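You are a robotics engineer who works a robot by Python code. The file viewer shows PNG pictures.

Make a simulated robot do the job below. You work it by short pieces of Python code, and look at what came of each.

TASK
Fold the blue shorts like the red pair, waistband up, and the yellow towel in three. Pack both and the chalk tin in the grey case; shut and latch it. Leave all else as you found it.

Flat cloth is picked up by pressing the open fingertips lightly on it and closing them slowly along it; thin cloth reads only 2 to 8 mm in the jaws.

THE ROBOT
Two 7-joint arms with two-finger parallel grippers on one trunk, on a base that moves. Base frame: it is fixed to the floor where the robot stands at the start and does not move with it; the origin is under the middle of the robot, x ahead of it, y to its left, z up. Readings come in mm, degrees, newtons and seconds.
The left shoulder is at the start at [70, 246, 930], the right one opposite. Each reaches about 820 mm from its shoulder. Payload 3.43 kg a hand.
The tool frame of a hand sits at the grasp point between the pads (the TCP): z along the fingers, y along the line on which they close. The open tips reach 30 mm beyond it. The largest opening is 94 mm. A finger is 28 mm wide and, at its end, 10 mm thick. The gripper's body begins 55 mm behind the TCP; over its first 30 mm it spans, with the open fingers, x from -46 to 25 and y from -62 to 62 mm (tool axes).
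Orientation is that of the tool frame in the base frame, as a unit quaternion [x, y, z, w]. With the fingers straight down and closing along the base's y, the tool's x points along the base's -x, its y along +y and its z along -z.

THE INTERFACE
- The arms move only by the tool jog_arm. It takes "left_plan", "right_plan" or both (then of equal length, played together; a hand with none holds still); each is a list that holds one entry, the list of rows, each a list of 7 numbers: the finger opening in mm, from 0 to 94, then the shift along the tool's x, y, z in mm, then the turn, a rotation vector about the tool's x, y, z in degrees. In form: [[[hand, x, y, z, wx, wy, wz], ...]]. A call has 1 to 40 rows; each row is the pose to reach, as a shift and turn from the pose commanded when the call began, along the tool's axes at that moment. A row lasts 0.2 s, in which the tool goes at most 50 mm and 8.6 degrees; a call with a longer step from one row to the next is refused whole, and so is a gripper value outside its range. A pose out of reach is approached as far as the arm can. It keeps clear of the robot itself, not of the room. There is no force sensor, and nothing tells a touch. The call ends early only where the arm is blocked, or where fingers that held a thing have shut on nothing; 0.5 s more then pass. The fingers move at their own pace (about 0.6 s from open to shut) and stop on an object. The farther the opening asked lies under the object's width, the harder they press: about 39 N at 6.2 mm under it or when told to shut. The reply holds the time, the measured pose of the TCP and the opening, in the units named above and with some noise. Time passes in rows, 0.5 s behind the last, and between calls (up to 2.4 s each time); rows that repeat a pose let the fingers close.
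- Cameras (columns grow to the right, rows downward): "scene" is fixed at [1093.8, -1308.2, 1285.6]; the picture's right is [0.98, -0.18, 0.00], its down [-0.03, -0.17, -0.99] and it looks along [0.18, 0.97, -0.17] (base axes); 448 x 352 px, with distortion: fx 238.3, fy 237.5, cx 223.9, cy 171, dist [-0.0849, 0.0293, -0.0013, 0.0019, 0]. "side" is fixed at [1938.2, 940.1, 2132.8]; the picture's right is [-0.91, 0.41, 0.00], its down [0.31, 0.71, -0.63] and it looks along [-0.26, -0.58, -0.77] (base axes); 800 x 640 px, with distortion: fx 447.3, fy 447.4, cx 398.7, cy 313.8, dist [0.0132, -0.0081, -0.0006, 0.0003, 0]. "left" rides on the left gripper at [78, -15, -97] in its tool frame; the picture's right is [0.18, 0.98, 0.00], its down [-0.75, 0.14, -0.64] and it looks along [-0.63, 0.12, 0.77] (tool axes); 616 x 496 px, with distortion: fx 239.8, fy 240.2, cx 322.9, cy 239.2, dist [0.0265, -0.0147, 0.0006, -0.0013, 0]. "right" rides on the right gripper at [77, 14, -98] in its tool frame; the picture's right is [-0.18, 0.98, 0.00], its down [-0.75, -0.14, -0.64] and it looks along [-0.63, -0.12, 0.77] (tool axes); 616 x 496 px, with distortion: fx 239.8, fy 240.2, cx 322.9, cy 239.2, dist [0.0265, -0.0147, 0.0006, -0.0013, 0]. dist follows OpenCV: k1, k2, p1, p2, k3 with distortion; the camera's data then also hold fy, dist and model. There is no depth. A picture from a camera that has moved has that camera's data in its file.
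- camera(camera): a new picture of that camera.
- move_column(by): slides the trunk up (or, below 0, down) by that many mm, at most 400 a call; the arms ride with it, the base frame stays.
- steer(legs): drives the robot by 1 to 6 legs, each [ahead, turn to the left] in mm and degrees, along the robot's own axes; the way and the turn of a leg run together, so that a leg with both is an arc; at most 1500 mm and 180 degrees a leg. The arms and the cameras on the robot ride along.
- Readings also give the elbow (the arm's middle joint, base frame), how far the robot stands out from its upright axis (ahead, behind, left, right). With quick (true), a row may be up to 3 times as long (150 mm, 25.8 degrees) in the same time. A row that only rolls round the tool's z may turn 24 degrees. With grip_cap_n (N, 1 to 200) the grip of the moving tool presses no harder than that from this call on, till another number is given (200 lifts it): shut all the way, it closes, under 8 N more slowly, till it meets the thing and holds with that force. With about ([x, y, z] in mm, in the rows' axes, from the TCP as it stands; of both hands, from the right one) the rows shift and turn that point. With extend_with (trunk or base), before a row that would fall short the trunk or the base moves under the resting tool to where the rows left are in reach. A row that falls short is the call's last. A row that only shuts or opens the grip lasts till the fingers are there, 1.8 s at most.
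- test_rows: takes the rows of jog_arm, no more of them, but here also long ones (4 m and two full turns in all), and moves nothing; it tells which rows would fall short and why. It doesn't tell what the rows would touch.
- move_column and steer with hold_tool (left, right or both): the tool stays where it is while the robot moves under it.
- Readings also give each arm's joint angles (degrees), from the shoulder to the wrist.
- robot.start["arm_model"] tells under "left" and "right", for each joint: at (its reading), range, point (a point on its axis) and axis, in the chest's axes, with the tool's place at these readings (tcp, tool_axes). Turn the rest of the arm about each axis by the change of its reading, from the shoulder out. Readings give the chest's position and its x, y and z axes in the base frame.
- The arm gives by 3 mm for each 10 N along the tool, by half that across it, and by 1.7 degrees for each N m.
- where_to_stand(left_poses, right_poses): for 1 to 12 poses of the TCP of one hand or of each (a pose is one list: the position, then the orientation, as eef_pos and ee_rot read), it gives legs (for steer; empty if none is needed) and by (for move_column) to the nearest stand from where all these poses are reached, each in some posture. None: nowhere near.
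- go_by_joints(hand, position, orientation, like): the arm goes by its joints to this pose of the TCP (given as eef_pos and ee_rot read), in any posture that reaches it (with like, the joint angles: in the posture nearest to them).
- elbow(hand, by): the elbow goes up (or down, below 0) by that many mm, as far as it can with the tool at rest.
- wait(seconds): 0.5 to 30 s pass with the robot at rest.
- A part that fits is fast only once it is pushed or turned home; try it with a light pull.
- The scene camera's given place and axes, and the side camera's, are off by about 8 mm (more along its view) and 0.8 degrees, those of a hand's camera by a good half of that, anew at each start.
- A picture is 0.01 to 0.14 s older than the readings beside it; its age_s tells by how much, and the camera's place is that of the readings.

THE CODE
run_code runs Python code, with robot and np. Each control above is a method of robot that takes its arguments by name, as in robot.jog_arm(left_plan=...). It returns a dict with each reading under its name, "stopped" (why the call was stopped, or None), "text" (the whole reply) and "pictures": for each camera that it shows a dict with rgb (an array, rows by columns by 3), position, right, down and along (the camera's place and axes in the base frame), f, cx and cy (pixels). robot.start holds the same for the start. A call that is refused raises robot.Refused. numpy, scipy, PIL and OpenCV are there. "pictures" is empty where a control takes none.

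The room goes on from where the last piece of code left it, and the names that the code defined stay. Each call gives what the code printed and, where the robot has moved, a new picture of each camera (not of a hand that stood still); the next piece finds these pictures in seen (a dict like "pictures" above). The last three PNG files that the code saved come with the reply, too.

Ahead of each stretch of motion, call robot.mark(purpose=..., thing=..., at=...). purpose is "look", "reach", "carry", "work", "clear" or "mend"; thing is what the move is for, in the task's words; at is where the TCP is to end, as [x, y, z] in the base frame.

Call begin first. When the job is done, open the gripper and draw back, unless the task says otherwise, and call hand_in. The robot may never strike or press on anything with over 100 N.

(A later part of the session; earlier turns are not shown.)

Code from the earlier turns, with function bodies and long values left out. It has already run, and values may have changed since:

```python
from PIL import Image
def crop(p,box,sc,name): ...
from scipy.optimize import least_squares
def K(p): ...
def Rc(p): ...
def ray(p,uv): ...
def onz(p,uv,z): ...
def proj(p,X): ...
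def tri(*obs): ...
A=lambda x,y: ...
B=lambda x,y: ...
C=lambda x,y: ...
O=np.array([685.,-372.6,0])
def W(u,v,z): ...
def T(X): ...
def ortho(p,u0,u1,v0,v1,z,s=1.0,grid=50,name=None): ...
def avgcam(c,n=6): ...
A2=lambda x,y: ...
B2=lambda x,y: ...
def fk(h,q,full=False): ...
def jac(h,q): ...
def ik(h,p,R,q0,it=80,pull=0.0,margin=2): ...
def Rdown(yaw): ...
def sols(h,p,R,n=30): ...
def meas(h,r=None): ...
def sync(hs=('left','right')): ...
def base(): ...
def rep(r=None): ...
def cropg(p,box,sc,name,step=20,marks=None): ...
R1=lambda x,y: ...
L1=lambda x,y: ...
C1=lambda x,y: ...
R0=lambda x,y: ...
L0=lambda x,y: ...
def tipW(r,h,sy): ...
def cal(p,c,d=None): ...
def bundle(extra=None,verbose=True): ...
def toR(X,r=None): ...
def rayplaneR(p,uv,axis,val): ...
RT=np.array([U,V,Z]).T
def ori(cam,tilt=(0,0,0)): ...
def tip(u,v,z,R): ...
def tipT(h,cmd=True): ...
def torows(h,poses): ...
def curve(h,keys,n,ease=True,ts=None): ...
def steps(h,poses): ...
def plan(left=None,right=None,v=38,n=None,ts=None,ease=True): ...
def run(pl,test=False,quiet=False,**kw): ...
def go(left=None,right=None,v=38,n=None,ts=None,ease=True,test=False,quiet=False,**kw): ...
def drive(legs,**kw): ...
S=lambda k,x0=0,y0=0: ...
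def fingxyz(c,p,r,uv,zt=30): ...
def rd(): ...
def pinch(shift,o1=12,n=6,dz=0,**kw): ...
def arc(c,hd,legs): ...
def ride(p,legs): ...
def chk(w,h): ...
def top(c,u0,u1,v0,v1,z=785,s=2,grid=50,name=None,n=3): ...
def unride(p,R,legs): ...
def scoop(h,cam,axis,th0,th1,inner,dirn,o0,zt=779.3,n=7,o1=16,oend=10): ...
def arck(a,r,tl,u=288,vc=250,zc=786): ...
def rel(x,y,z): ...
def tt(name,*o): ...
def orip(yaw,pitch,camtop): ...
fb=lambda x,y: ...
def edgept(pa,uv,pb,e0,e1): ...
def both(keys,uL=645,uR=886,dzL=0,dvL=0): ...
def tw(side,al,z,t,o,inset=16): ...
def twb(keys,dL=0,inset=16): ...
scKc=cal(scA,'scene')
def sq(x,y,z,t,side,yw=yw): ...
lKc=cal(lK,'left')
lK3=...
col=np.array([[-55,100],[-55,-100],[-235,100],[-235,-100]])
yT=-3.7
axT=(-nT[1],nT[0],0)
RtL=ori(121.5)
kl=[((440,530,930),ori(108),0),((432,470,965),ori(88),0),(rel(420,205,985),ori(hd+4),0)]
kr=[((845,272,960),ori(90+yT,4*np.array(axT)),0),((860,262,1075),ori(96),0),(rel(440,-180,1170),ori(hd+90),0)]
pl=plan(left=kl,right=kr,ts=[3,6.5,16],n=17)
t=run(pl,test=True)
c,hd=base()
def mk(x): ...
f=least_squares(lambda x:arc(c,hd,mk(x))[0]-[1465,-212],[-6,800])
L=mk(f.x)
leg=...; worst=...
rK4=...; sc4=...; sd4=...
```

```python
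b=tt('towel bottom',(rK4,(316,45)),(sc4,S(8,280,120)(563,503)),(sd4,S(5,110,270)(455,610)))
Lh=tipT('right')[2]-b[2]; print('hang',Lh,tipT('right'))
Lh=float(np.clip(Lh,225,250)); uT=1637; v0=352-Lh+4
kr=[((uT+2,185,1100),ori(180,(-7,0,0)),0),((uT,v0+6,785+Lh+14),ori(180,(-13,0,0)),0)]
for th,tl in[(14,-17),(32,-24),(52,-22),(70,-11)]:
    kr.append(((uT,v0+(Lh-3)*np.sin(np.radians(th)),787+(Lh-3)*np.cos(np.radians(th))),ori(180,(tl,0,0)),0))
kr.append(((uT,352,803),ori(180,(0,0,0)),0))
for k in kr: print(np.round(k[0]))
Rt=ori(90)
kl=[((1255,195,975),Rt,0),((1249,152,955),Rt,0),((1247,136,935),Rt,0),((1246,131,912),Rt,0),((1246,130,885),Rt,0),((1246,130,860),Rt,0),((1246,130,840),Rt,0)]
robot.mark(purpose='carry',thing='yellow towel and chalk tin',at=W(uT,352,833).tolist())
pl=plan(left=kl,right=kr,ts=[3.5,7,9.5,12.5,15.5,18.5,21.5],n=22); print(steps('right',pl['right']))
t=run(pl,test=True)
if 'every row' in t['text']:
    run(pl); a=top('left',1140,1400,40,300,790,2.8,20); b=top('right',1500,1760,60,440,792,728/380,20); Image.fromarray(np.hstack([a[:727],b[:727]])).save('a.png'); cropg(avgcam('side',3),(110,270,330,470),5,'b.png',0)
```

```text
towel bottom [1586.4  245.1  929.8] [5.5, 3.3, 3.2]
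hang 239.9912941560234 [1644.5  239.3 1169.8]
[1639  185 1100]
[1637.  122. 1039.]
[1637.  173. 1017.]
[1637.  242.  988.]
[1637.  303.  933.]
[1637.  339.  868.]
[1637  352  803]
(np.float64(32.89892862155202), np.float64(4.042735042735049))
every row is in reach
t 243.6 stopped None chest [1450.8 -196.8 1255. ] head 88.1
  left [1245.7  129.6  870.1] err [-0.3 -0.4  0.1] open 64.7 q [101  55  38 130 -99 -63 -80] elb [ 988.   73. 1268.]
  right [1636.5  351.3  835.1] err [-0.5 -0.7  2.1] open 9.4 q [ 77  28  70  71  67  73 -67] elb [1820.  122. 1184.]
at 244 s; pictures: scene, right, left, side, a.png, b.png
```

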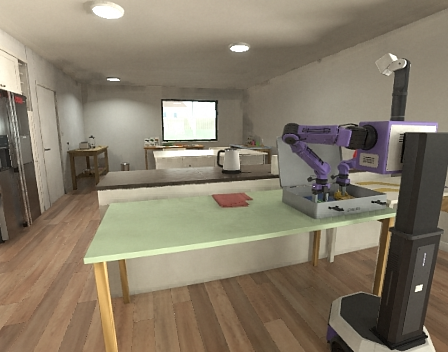

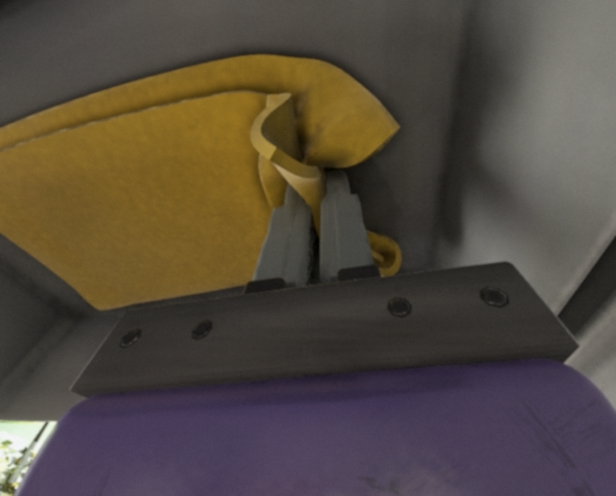

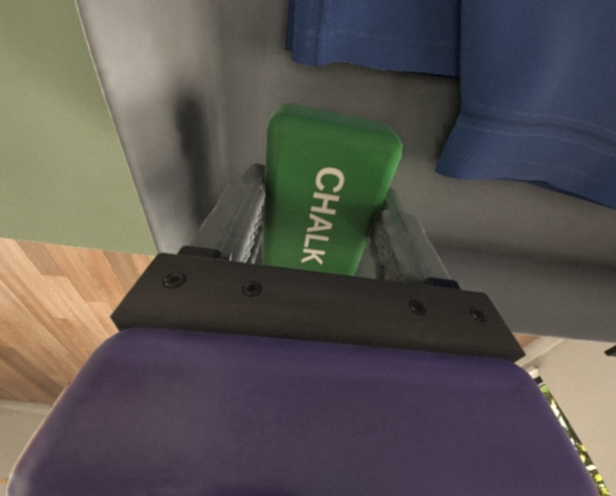

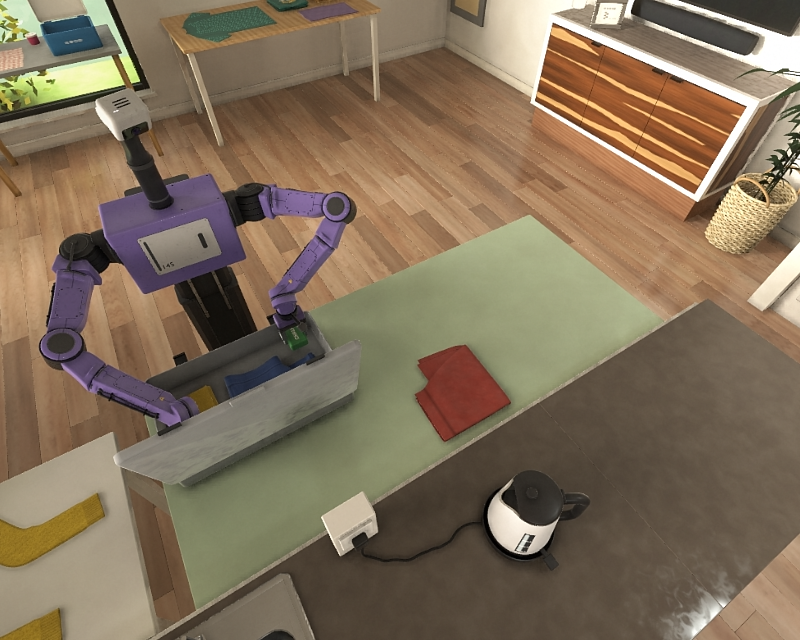

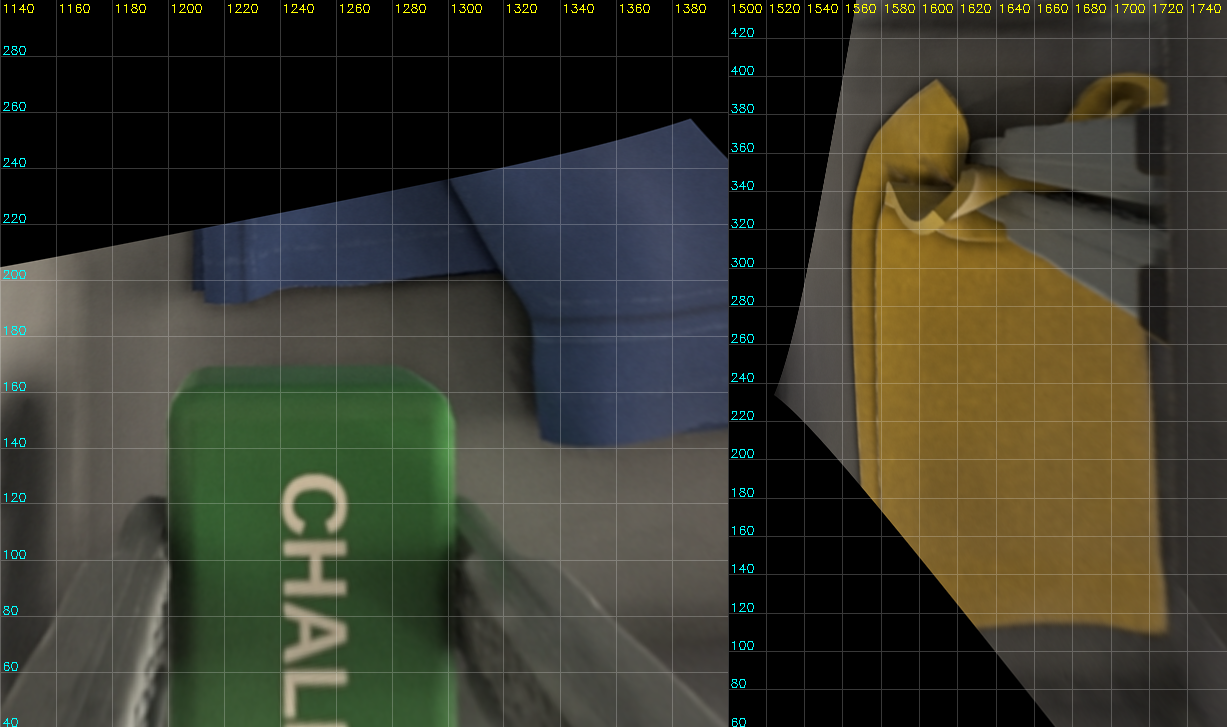

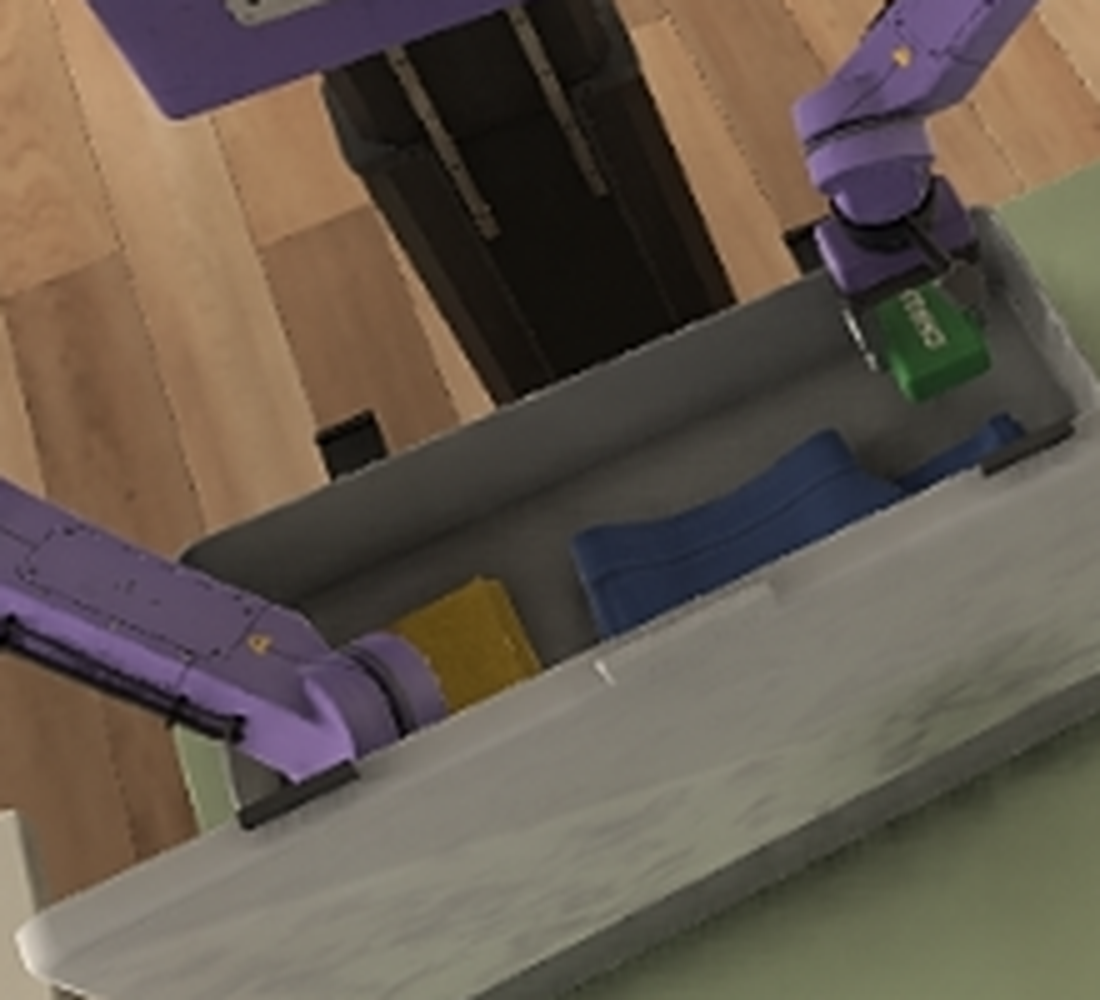

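```python
robot.mark(purpose='carry',thing='chalk tin and yellow towel',at=W(1246,130,826).tolist())
R180=ori(180)
kl=[((1246,130,818),Rt,0),((1246,130,804),Rt,0),((1246,130,796),Rt,0)]
kr=[((uT,356,808),R180,34),((uT,372,822),ori(180,(5,0,0)),44),((uT,388,850),ori(180,(12,0,0)),44)]
pl=plan(left=kl,right=kr,ts=[2.5,5,8],n=8,ease=False)
t=run(pl,test=True)
if 'every row' in t['text']: run(pl)
```

```text
every row is in reach
t 245.7 stopped None chest [1451.3 -195.9 1254.6] head 88.1
  left [1245.6  130.6  826.5] err [-0.4  0.6  0.5] open 64.7 q [  93   51   38  124 -105  -58  -78] elb [1001.   88. 1243.]
  right [1636.6  382.3  879.3] err [-0.4  0.6 -0. ] open 44.1 q [ 80  33  72  80  56  68 -56] elb [1842.  115. 1203.]
at 246 s; pictures: scene, right, left, side
```

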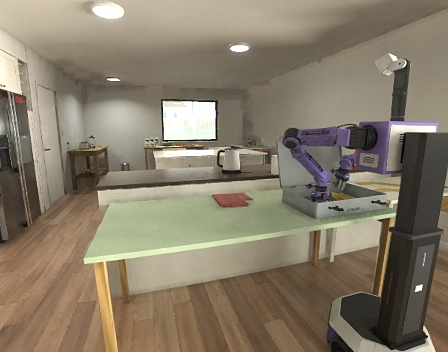

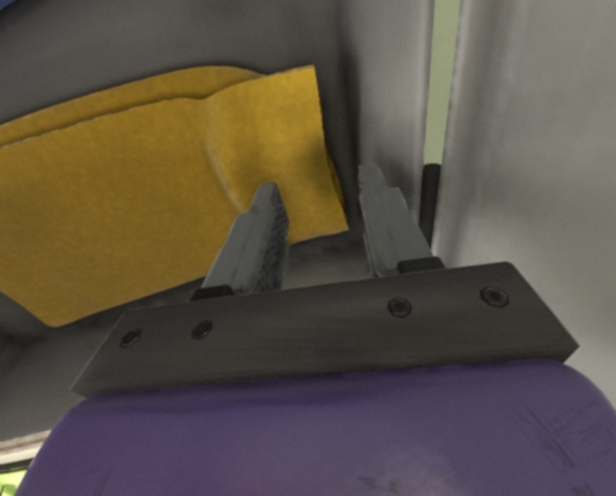

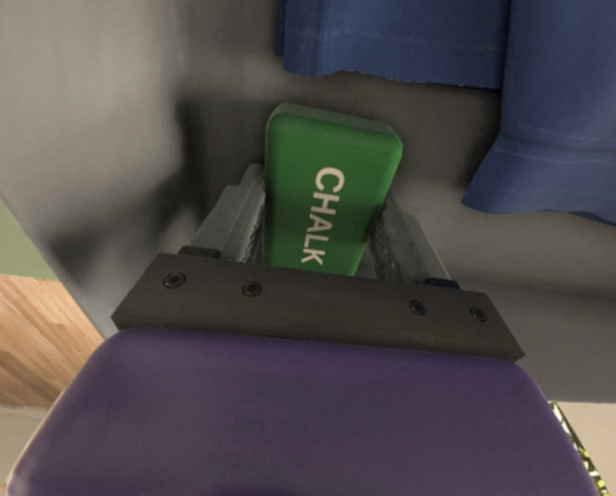

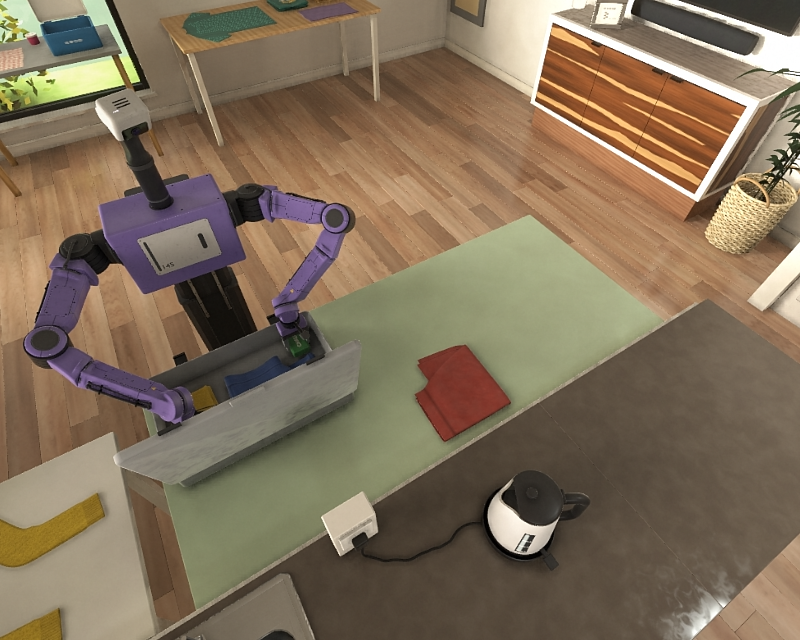

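```python
robot.mark(purpose='carry',thing='chalk tin',at=W(1246,130,824).tolist())
go(left=[((1246,130,794),Rt,0)],n=1,ease=False,quiet=True); print(tipT('left',False))
robot.mark(purpose='clear',thing='chalk tin and yellow towel',at=W(1255,170,1010).tolist())
kl=[((1246,130,794.5),Rt,80),((1246,130,850),Rt,80),((1255,170,985),ori(110),80)]
kr=[((uT,380,880),ori(180,(12,0,0)),44),((uT-5,340,940),ori(175,(12,0,0)),44),((1600,300,1030),ori(160,(12,0,0)),44)]
pl=plan(left=kl,right=kr,ts=[3,6,11],n=11,ease=False); print(steps('left',pl['left']),steps('right',pl['right']))
t=run(pl,test=True)
if 'every row' in t['text']:
    run(pl,grip_cap_n=200)
    rK5=cal(avgcam('right',4),'right'); lK5=cal(avgcam('left',4),'left'); sd5b=avgcam('side',8); sc5b=avgcam('scene',10)
    a=ortho(lK5,1140,1560,40,460,797,1.8,50); b=ortho(rK5,1440,1780,40,460,797,1.8,50); Image.fromarray(np.hstack([a,b])).save('a.png')
    cropg(sd5b,(140,350,340,450),7,'b.png',0); cropg(sc5b,(270,120,350,160),16,'c.png',0)
```

```text
[1245.7  130.9  796.5]
(np.float64(33.77688725136393), np.float64(4.000000000000004)) (np.float64(27.02281273798371), np.float64(3.000000000000004))
every row is in reach
t 248.8 stopped None chest [1451.1 -195.7 1254.6] head 88.1
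  left [1255.   169.9 1014.9] err [ 0.  -0.1 -0.1] open 80.3 q [125  59  44 135 -65 -80 -67] elb [ 974.   38. 1332.]
  right [1600.2  293.9 1059.1] err [ 0.2  0.2 -0.2] open 44.1 q [100  44  77 112  56  92 -31] elb [1887.   86. 1289.]
at 249 s; pictures: scene, right, left, side, a.png, b.png, c.png
```

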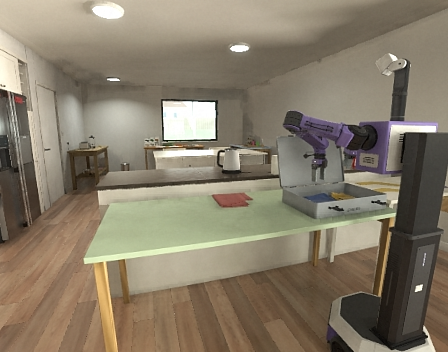

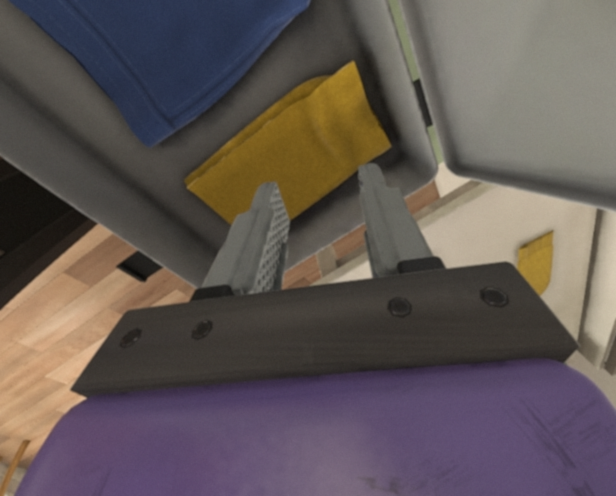

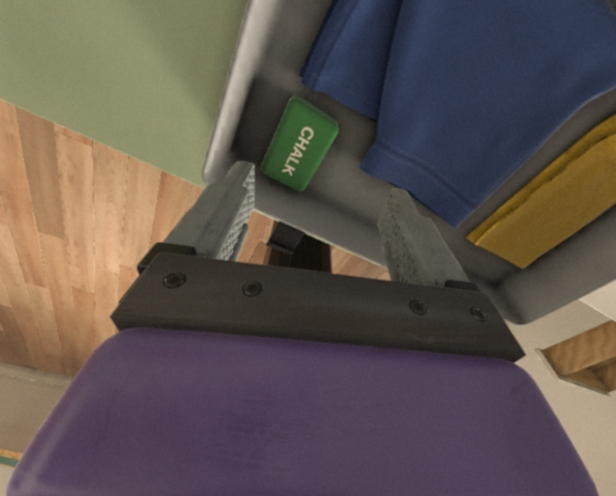

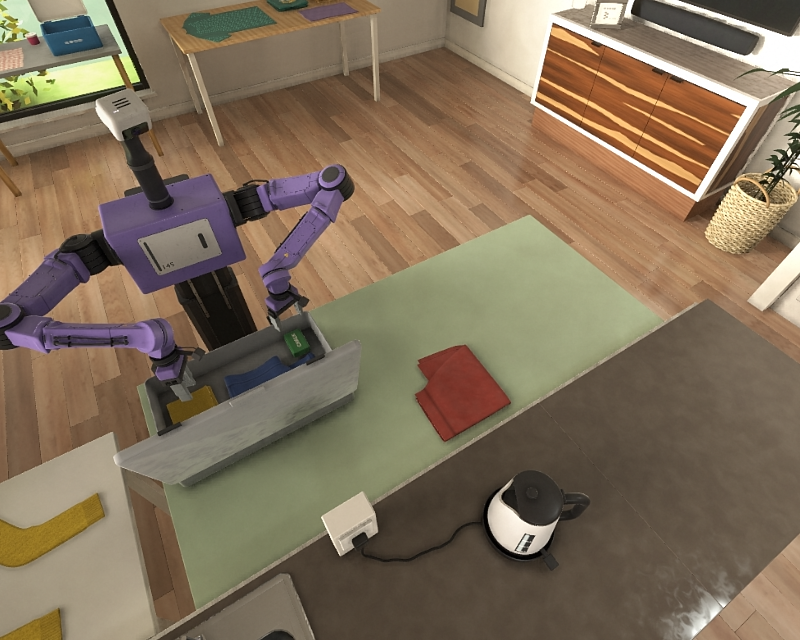

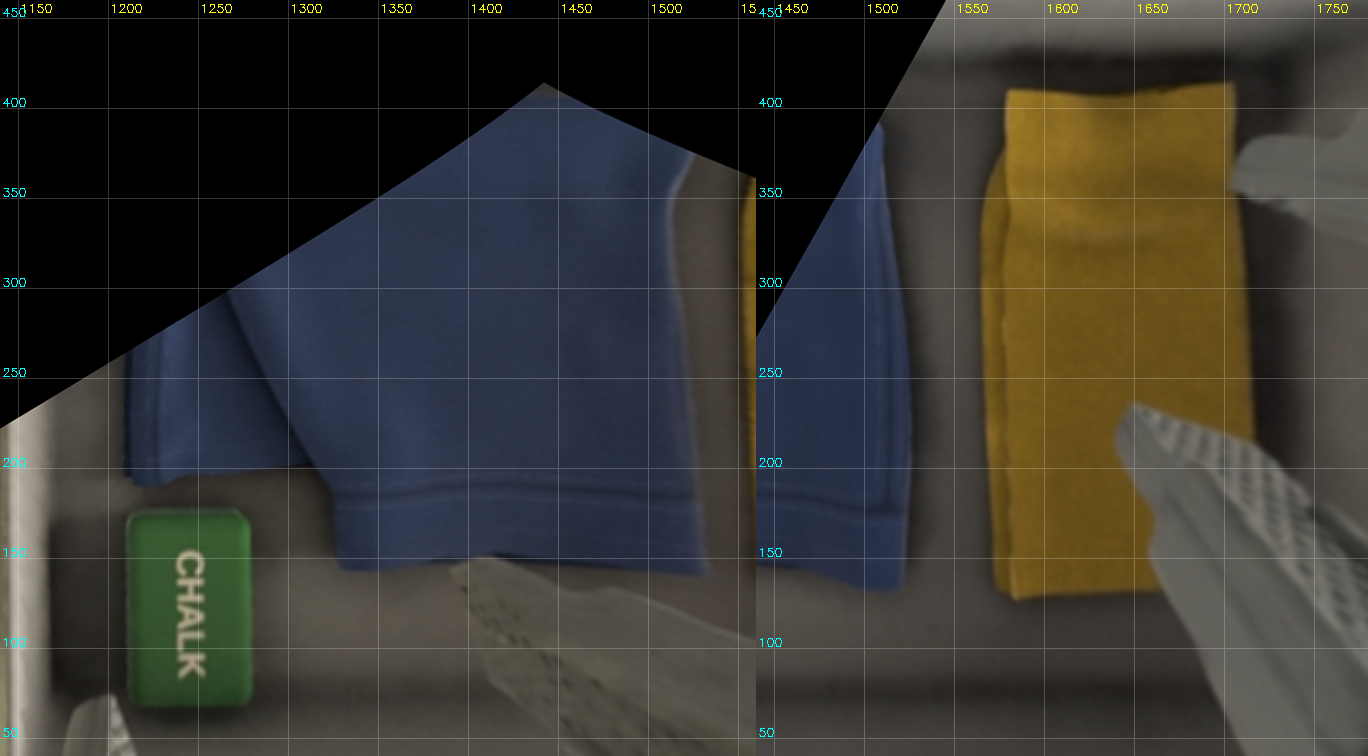

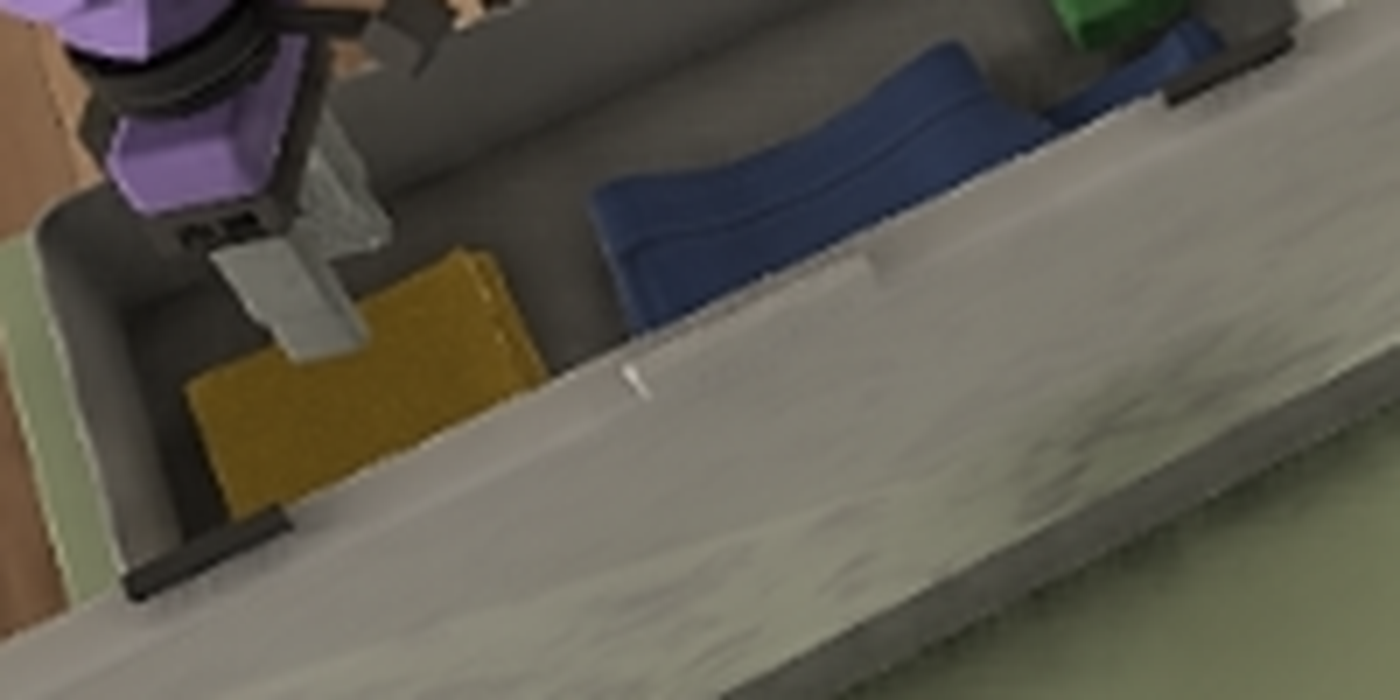

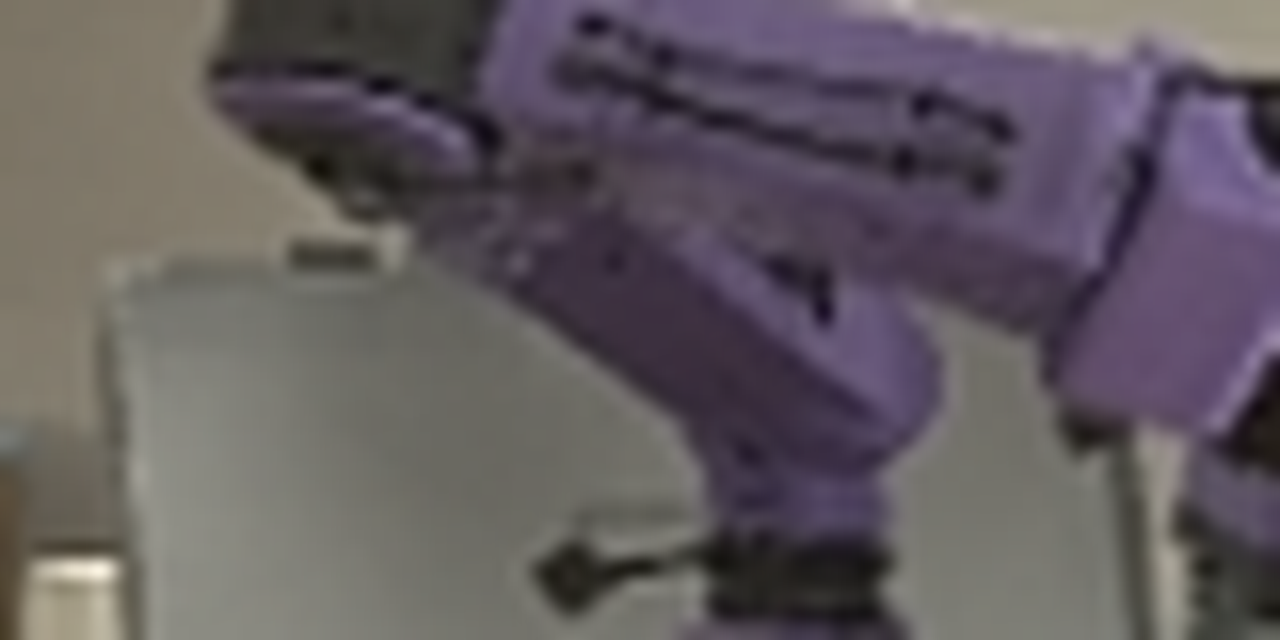

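```python
sd5c=cal(sd5b,'side'); fs=S(7,140,350)
def lidpt(r,dep,phi,H=(436,882)):
    a=np.radians(phi); return np.array([H[0]-r*np.cos(a)+dep*np.sin(a),H[1]+r*np.sin(a)+dep*np.cos(a)])
def onface(p,uv,r,phi=105):
    o,d=ray(p,uv); o=T(o); d=T(O+d)-T(O); a=np.radians(phi); n=np.array([0,-np.cos(a),np.sin(a)]); X=o+d*((np.array([0,436,882])@n+r-o@n)/(d@n))
    return X,(X-[0,436,882])@np.array([0,np.sin(a),np.cos(a)])
for n,uv in[('rim',(500,402)),('tab base R',(648,398)),('tab base L',(878,285)),('outer edge',(560,440))]: print(n,*onface(sd5c,fs(*uv),368))
for r in(380,390,400): print(r,*onface(sd5c,fs(625,368),r),*onface(sd5c,fs(866,255),r))
L=[[100,24]]
Rp=ori(180,(0,0,0)); p,R=unride((1452,515,1305),Rp,L); print(p)
robot.mark(purpose='reach',thing='lid of the grey case',at=W(1452,515,1335).tolist())
c,hd=base()
pl=plan(left=[((1150,165,1000),ori(140),50),(rel(340,410,1010),ori(hd+90),30)],right=[((1625,315,1170),ori(158,(8,0,0)),36),(p,R,30)],v=42)
t=run(pl,test=True)
if 'every row' in t['text']:
    run(pl,quiet=True); drive(L)
    rL=avgcam('right',5); rLc=cal(rL,'right'); cropg(rL,(200,0,560,300),3.5,'a.png',0)
```

```text
rim [1536.2  527.  1238.6] -4.349118441897171
tab base R [1495.8  546.7 1233.3] 15.987746423553649
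tab base L [1418.   545.9 1233.5] 15.153601285863726
outer edge [1524.4  546.6 1233.3] 15.923164618580525
380 [1497.6  541.7 1247.1] 7.567621931203482 [1417.4  542.1 1247. ] 8.053759539181497
390 [1496.8  547.6 1255.9] 11.034192108487368 [1417.4  548.1 1255.7] 11.515585959620557
400 [1496.   553.5 1264.6] 14.500762285771382 [1417.4  554.  1264.5] 14.97741238005963
[1717.2  356.8 1305. ]
every row is in reach
t 254.3 stopped None chest [1433.9  -97.4 1254.7] head 112.6
  left [ 924.4   59.9 1039.7] err [0. 0. 0.] open 30.4 q [ 136  110   46  131  -59 -123  -22] elb [ 937. -272. 1184.]
  right [1446.7  515.7 1335.4] err [0. 0. 0.] open 31.2 q [131  32  68  64  70 135 -89] elb [1678.  299. 1417.]
at 254 s; pictures: scene, right, left, side, a.png
```

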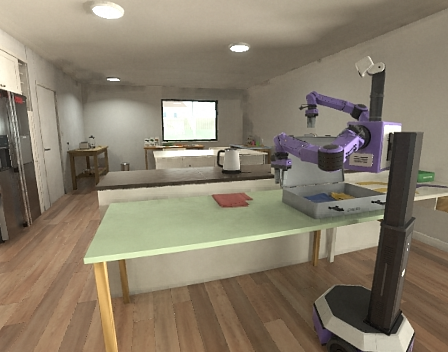

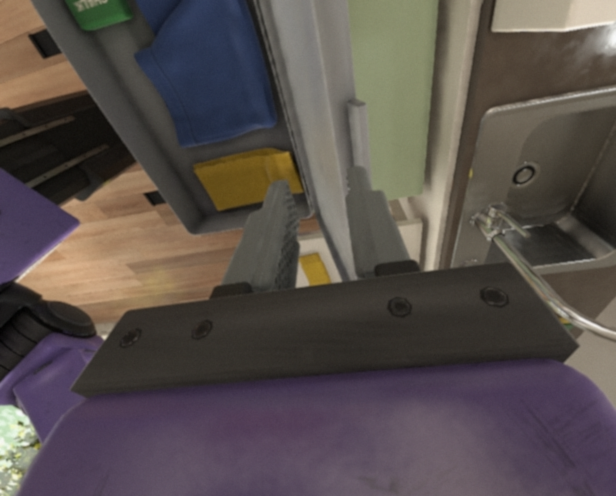

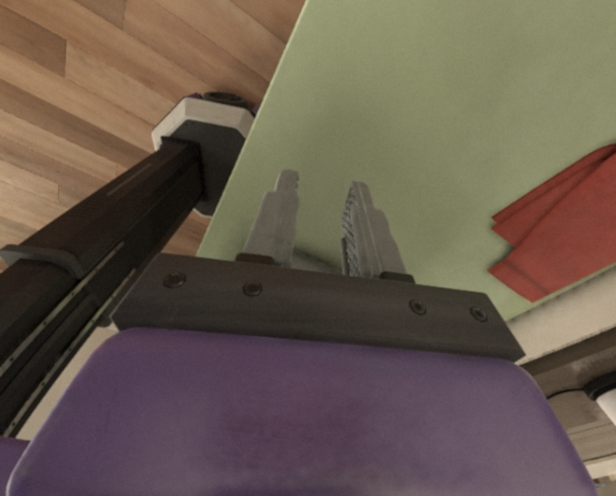

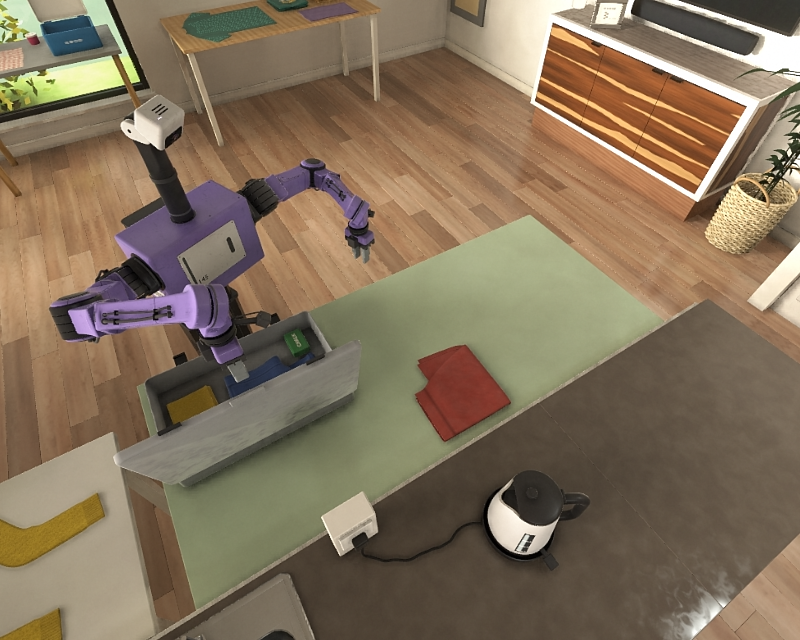

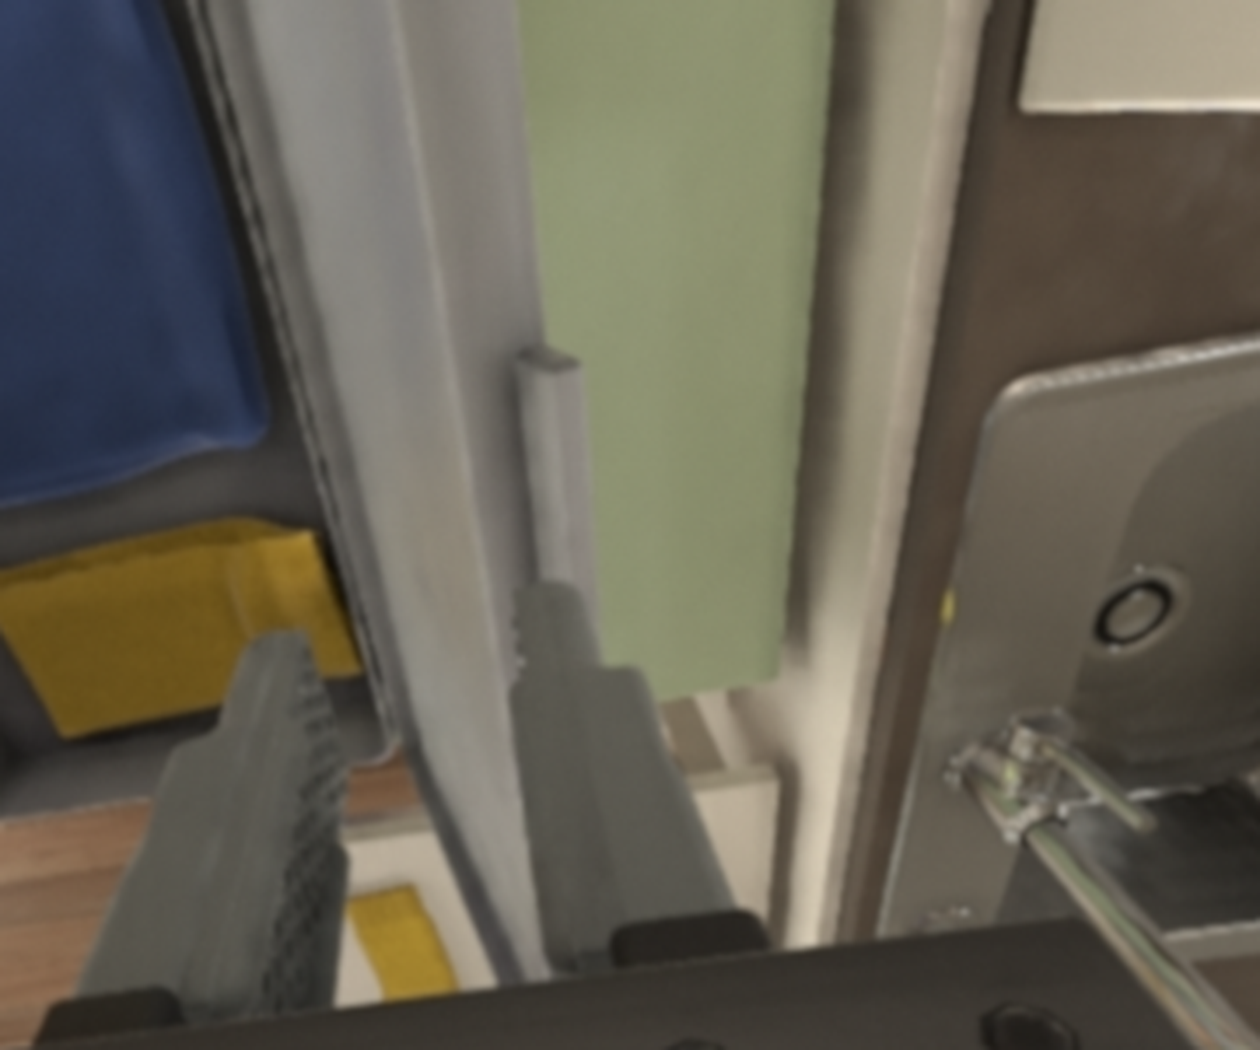

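```python
sdL=avgcam('side',8); sdLc=cal(sdL,'side'); scL=avgcam('scene',10); scLc=cal(scL,'scene')
a=cropg(sdL,(215,375,285,415),16,'a.png',0); cropg(scL,(270,120,350,160),16,'b.png',0)
fr=S(3.5,200,0)
for z in(1230,1240,1250,1260):
    print(z,[T(onz(rLc,fr(*u),z))[:2] for u in[(516,354),(542,345),(553,373),(582,364),(440,300),(538,300)]])
def lineplane(p,uv0,uv1):
    o,d0=ray(p,uv0); _,d1=ray(p,uv1); n=np.cross(d0,d1); n/=np.linalg.norm(n); return T(o),RT.T@n
def yzline(obs,u=1452):
    Am=[];b=[]
    for p,uv in obs:
        o,d=ray(p,uv); o=T(o); d=RT.T@d; n=np.array([-d[2],d[1]]); n/=np.linalg.norm(n); Am.append(n); b.append(n@o[1:])
    return np.linalg.lstsq(np.array(Am),np.array(b),rcond=None)[0]
print('rim',yzline([(rLc,fr(440,300)),(sd5c,fs(500,400))]))
print('tab base back',yzline([(rLc,fr(542,345)),(sd5c,fs(648,398))]),'tab top front',yzline([(rLc,fr(553,373)),(sd5c,fs(622,366))]))
print('hinge',T(onz(lKc,(408,117),882)),T(onz(rK4,(463,62),882)),yzline([(lKc,(408,117)),(rK5,(422,103)),(lK3,(439,186)),(scKc,C(885,270))]))
```

```text
1230 [array([1413.7,  540.6]), array([1413.1,  546.1]), array([1418.6,  547.9]), array([1418.1,  554.1]), array([1401.5,  526.7]), array([1405.1,  546.1])]
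1240 [array([1411.8,  540.1]), array([1411.2,  545.3]), array([1416.4,  547. ]), array([1415.9,  552.8]), array([1400.2,  526.9]), array([1403.6,  545.3])]
1250 [array([1409.8,  539.5]), array([1409.2,  544.5]), array([1414.2,  546.1]), array([1413.7,  551.6]), array([1398.8,  527. ]), array([1402. ,  544.5])]
1260 [array([1407.8,  539. ]), array([1407.3,  543.7]), array([1412. ,  545.2]), array([1411.5,  550.4]), array([1397.4,  527.2]), array([1400.5,  543.6])]
rim [ 526.9 1239.3]
tab base back [ 546.  1232.2] tab top front [ 545.7 1254.7]
hinge [1255.8  435.   882. ] [1643.4  438.6  882. ] [436.5 880. ]
at 254 s; pictures: a.png, b.png
```

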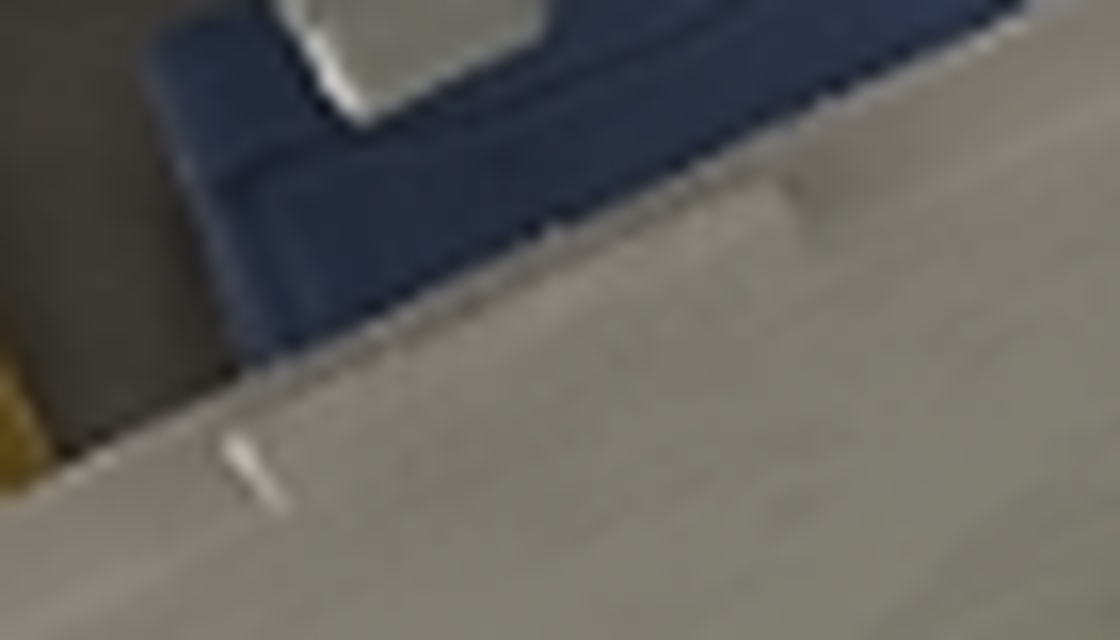

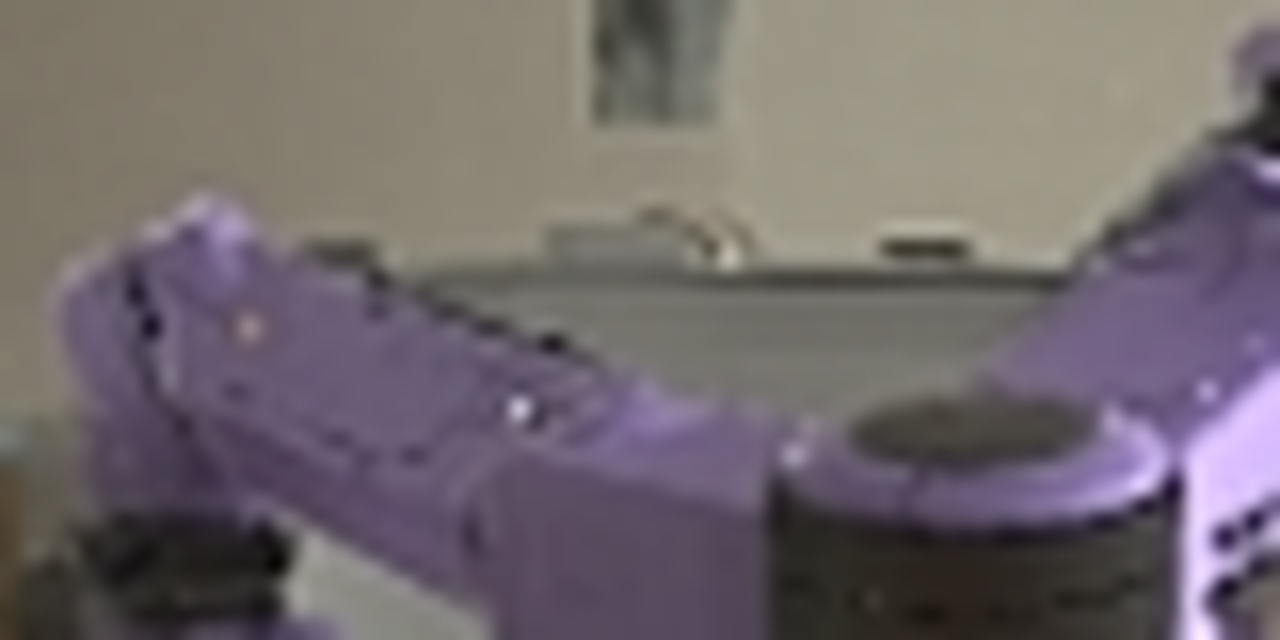

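```python
rep()
for c in ['right','side','scene']:
    p=avgcam(c,4); globals()['P_'+c]=cal(p,c)
    im=Image.fromarray(p['rgb']); 
    if c!='side': im=im.resize((im.width*2,im.height*2),Image.LANCZOS)
    im.save(c+'_now.png')
print(robot.start['text'][:3000] if 'text' in robot.start else robot.start.keys())
```

```text
t 254.3 stopped None chest [1433.9  -97.4 1254.7] head 112.6
  left [ 924.4   59.9 1039.7] err [0. 0. 0.] open 30.4 q [ 136  110   46  131  -59 -123  -22] elb [ 937. -272. 1184.]
  right [1446.7  515.7 1335.4] err [0. 0. 0.] open 31.2 q [131  32  68  64  70 135 -89] elb [1678.  299. 1417.]
time: 0.0
left_eef_pos: [424.1, 376.3, 949.8]
left_ee_rot: [0.0, 1.0, 0.0, 0.0]
left_opening: 94.0
left_joint angles: [164.9, -19.1, -37.3, 104.2, 51.8, -90.8, -14.0]
left_elbow: [165.0, 169.0, 1194.0]
right_eef_pos: [488.1, -33.7, 1021.6]
right_ee_rot: [0.001, 1.0, 0.0, 0.0]
right_opening: 94.0
right_joint angles: [140.0, 11.2, 65.3, 69.6, 97.8, 121.0, -170.6]
right_elbow: [265.0, -276.0, 1144.0]
trunk travel left (down, up): [-510.0, 330.0]
robot x, y, heading: [1.7, 1.4, -0.1]
stands out: [540.0, 270.0, 440.0, 350.0]
chest position: [0.1, 0.1, 930.0]
chest axes: [[1.0, 0.0001, -0.0001], [-0.0001, 1.0, -0.0001], [0.0001, 0.0001, 1.0]]
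at 254 s; pictures: right_now.png, side_now.png, scene_now.png
```

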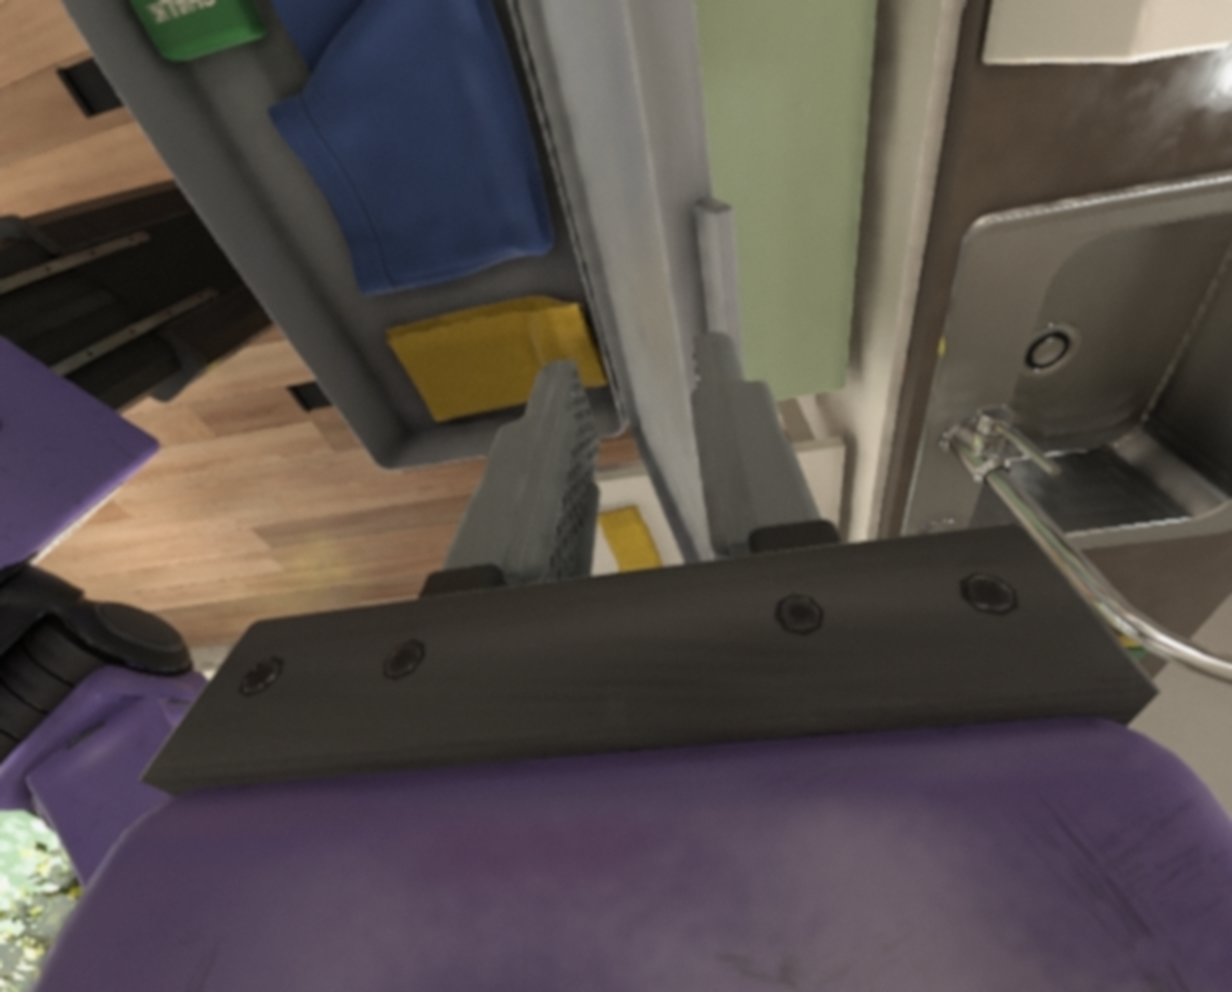

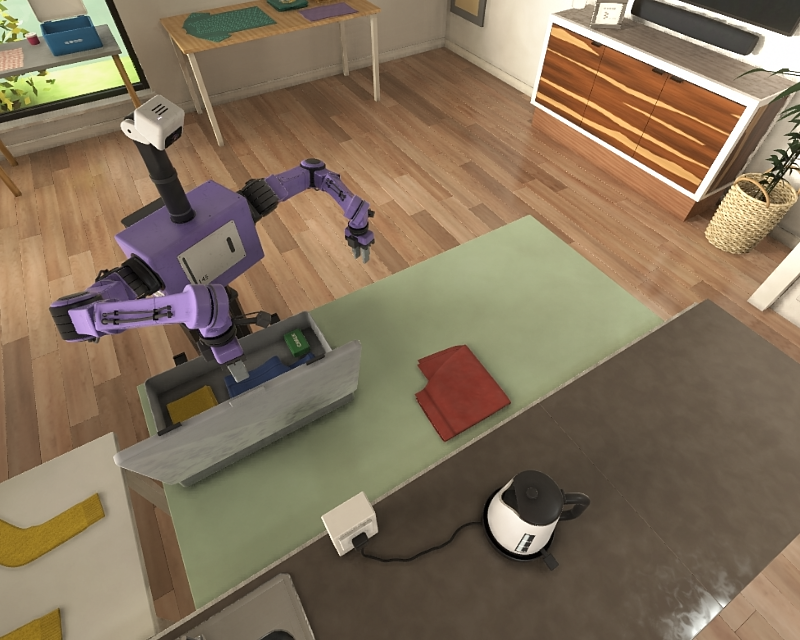

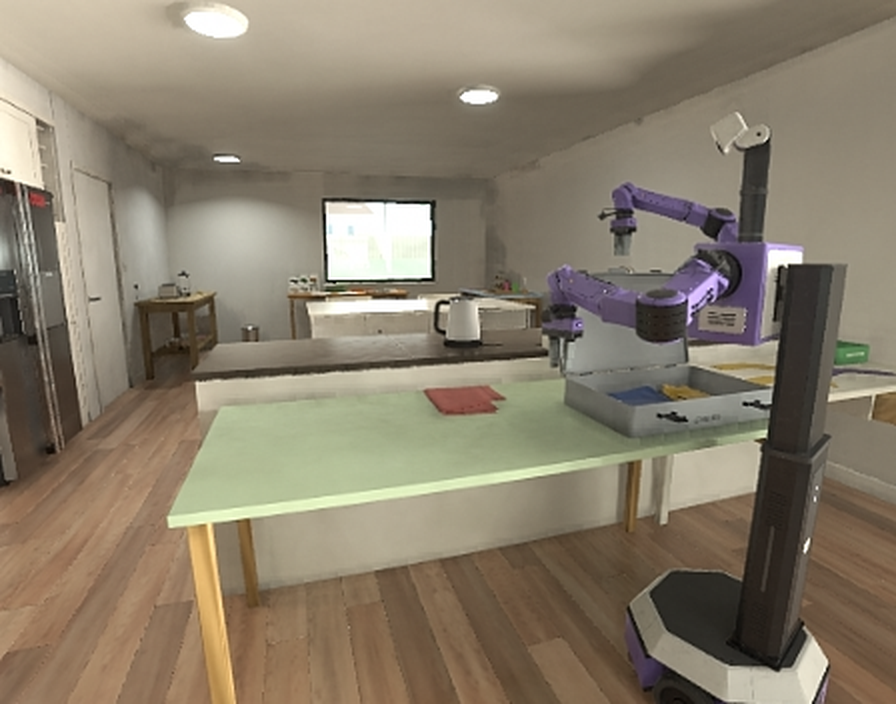

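```python
pts=[W(u,v,z) for u in(1413,1494) for v,z in((540.5,1233),(546,1233),(546,1255),(551.5,1255))]+[W(u,527,1239) for u in (1380,1400,1420,1440,1460,1480,1520)]
pts+= [W(u,436.5,881) for u in (1250,1350,1450,1550,1650,1740)]
cropg(P_right,(250,0,410,260),5,'tab.png',0,marks=np.array(pts))
H=(436.5,881)
def lidpose(phi,pitch,r=375,dep=16.5,u=1453,o=14):
    v,z=lidpt(r,dep,phi,H); return ((u,v,z),ori(180,(pitch,0,0)),o)
def pit(phi): return np.interp(phi,[0,35,66,104],[78,48,21,-3])
for phi in (104,90,80,70,66,50,35,20,0): print(phi,np.round(lidpose(phi,0)[0],1),pit(phi))
print(lidpt(369,0,104,H),lidpt(369,16.5,104,H),lidpt(391,16.5,104,H))
k0=lidpose(104,-3,376,o=22)
pl=plan(right=[((1452,547,1275),ori(180,(-3,0,0)),22),k0])
t=run(pl,test=True)
```

```text
104 [1453.   543.2 1240.9] -3.0
90 [1453.  453. 1256.] 5.842105263157896
80 [1453.   387.6 1253.2] 12.157894736842106
70 [1453.   323.7 1239. ] 18.473684210526315
66 [1453.   299.  1230.3] 21.0
50 [1453.   208.1 1178.9] 34.935483870967744
35 [1453.   138.8 1109.6] 48.0
20 [1453.    89.8 1024.8] 60.85714285714286
0 [1453.    61.5  897.5] 78.0
[ 525.8 1239. ] [ 541.8 1235. ] [ 547.1 1256.4]
every row is in reach
at 254 s; pictures: scene, side, tab.png
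```

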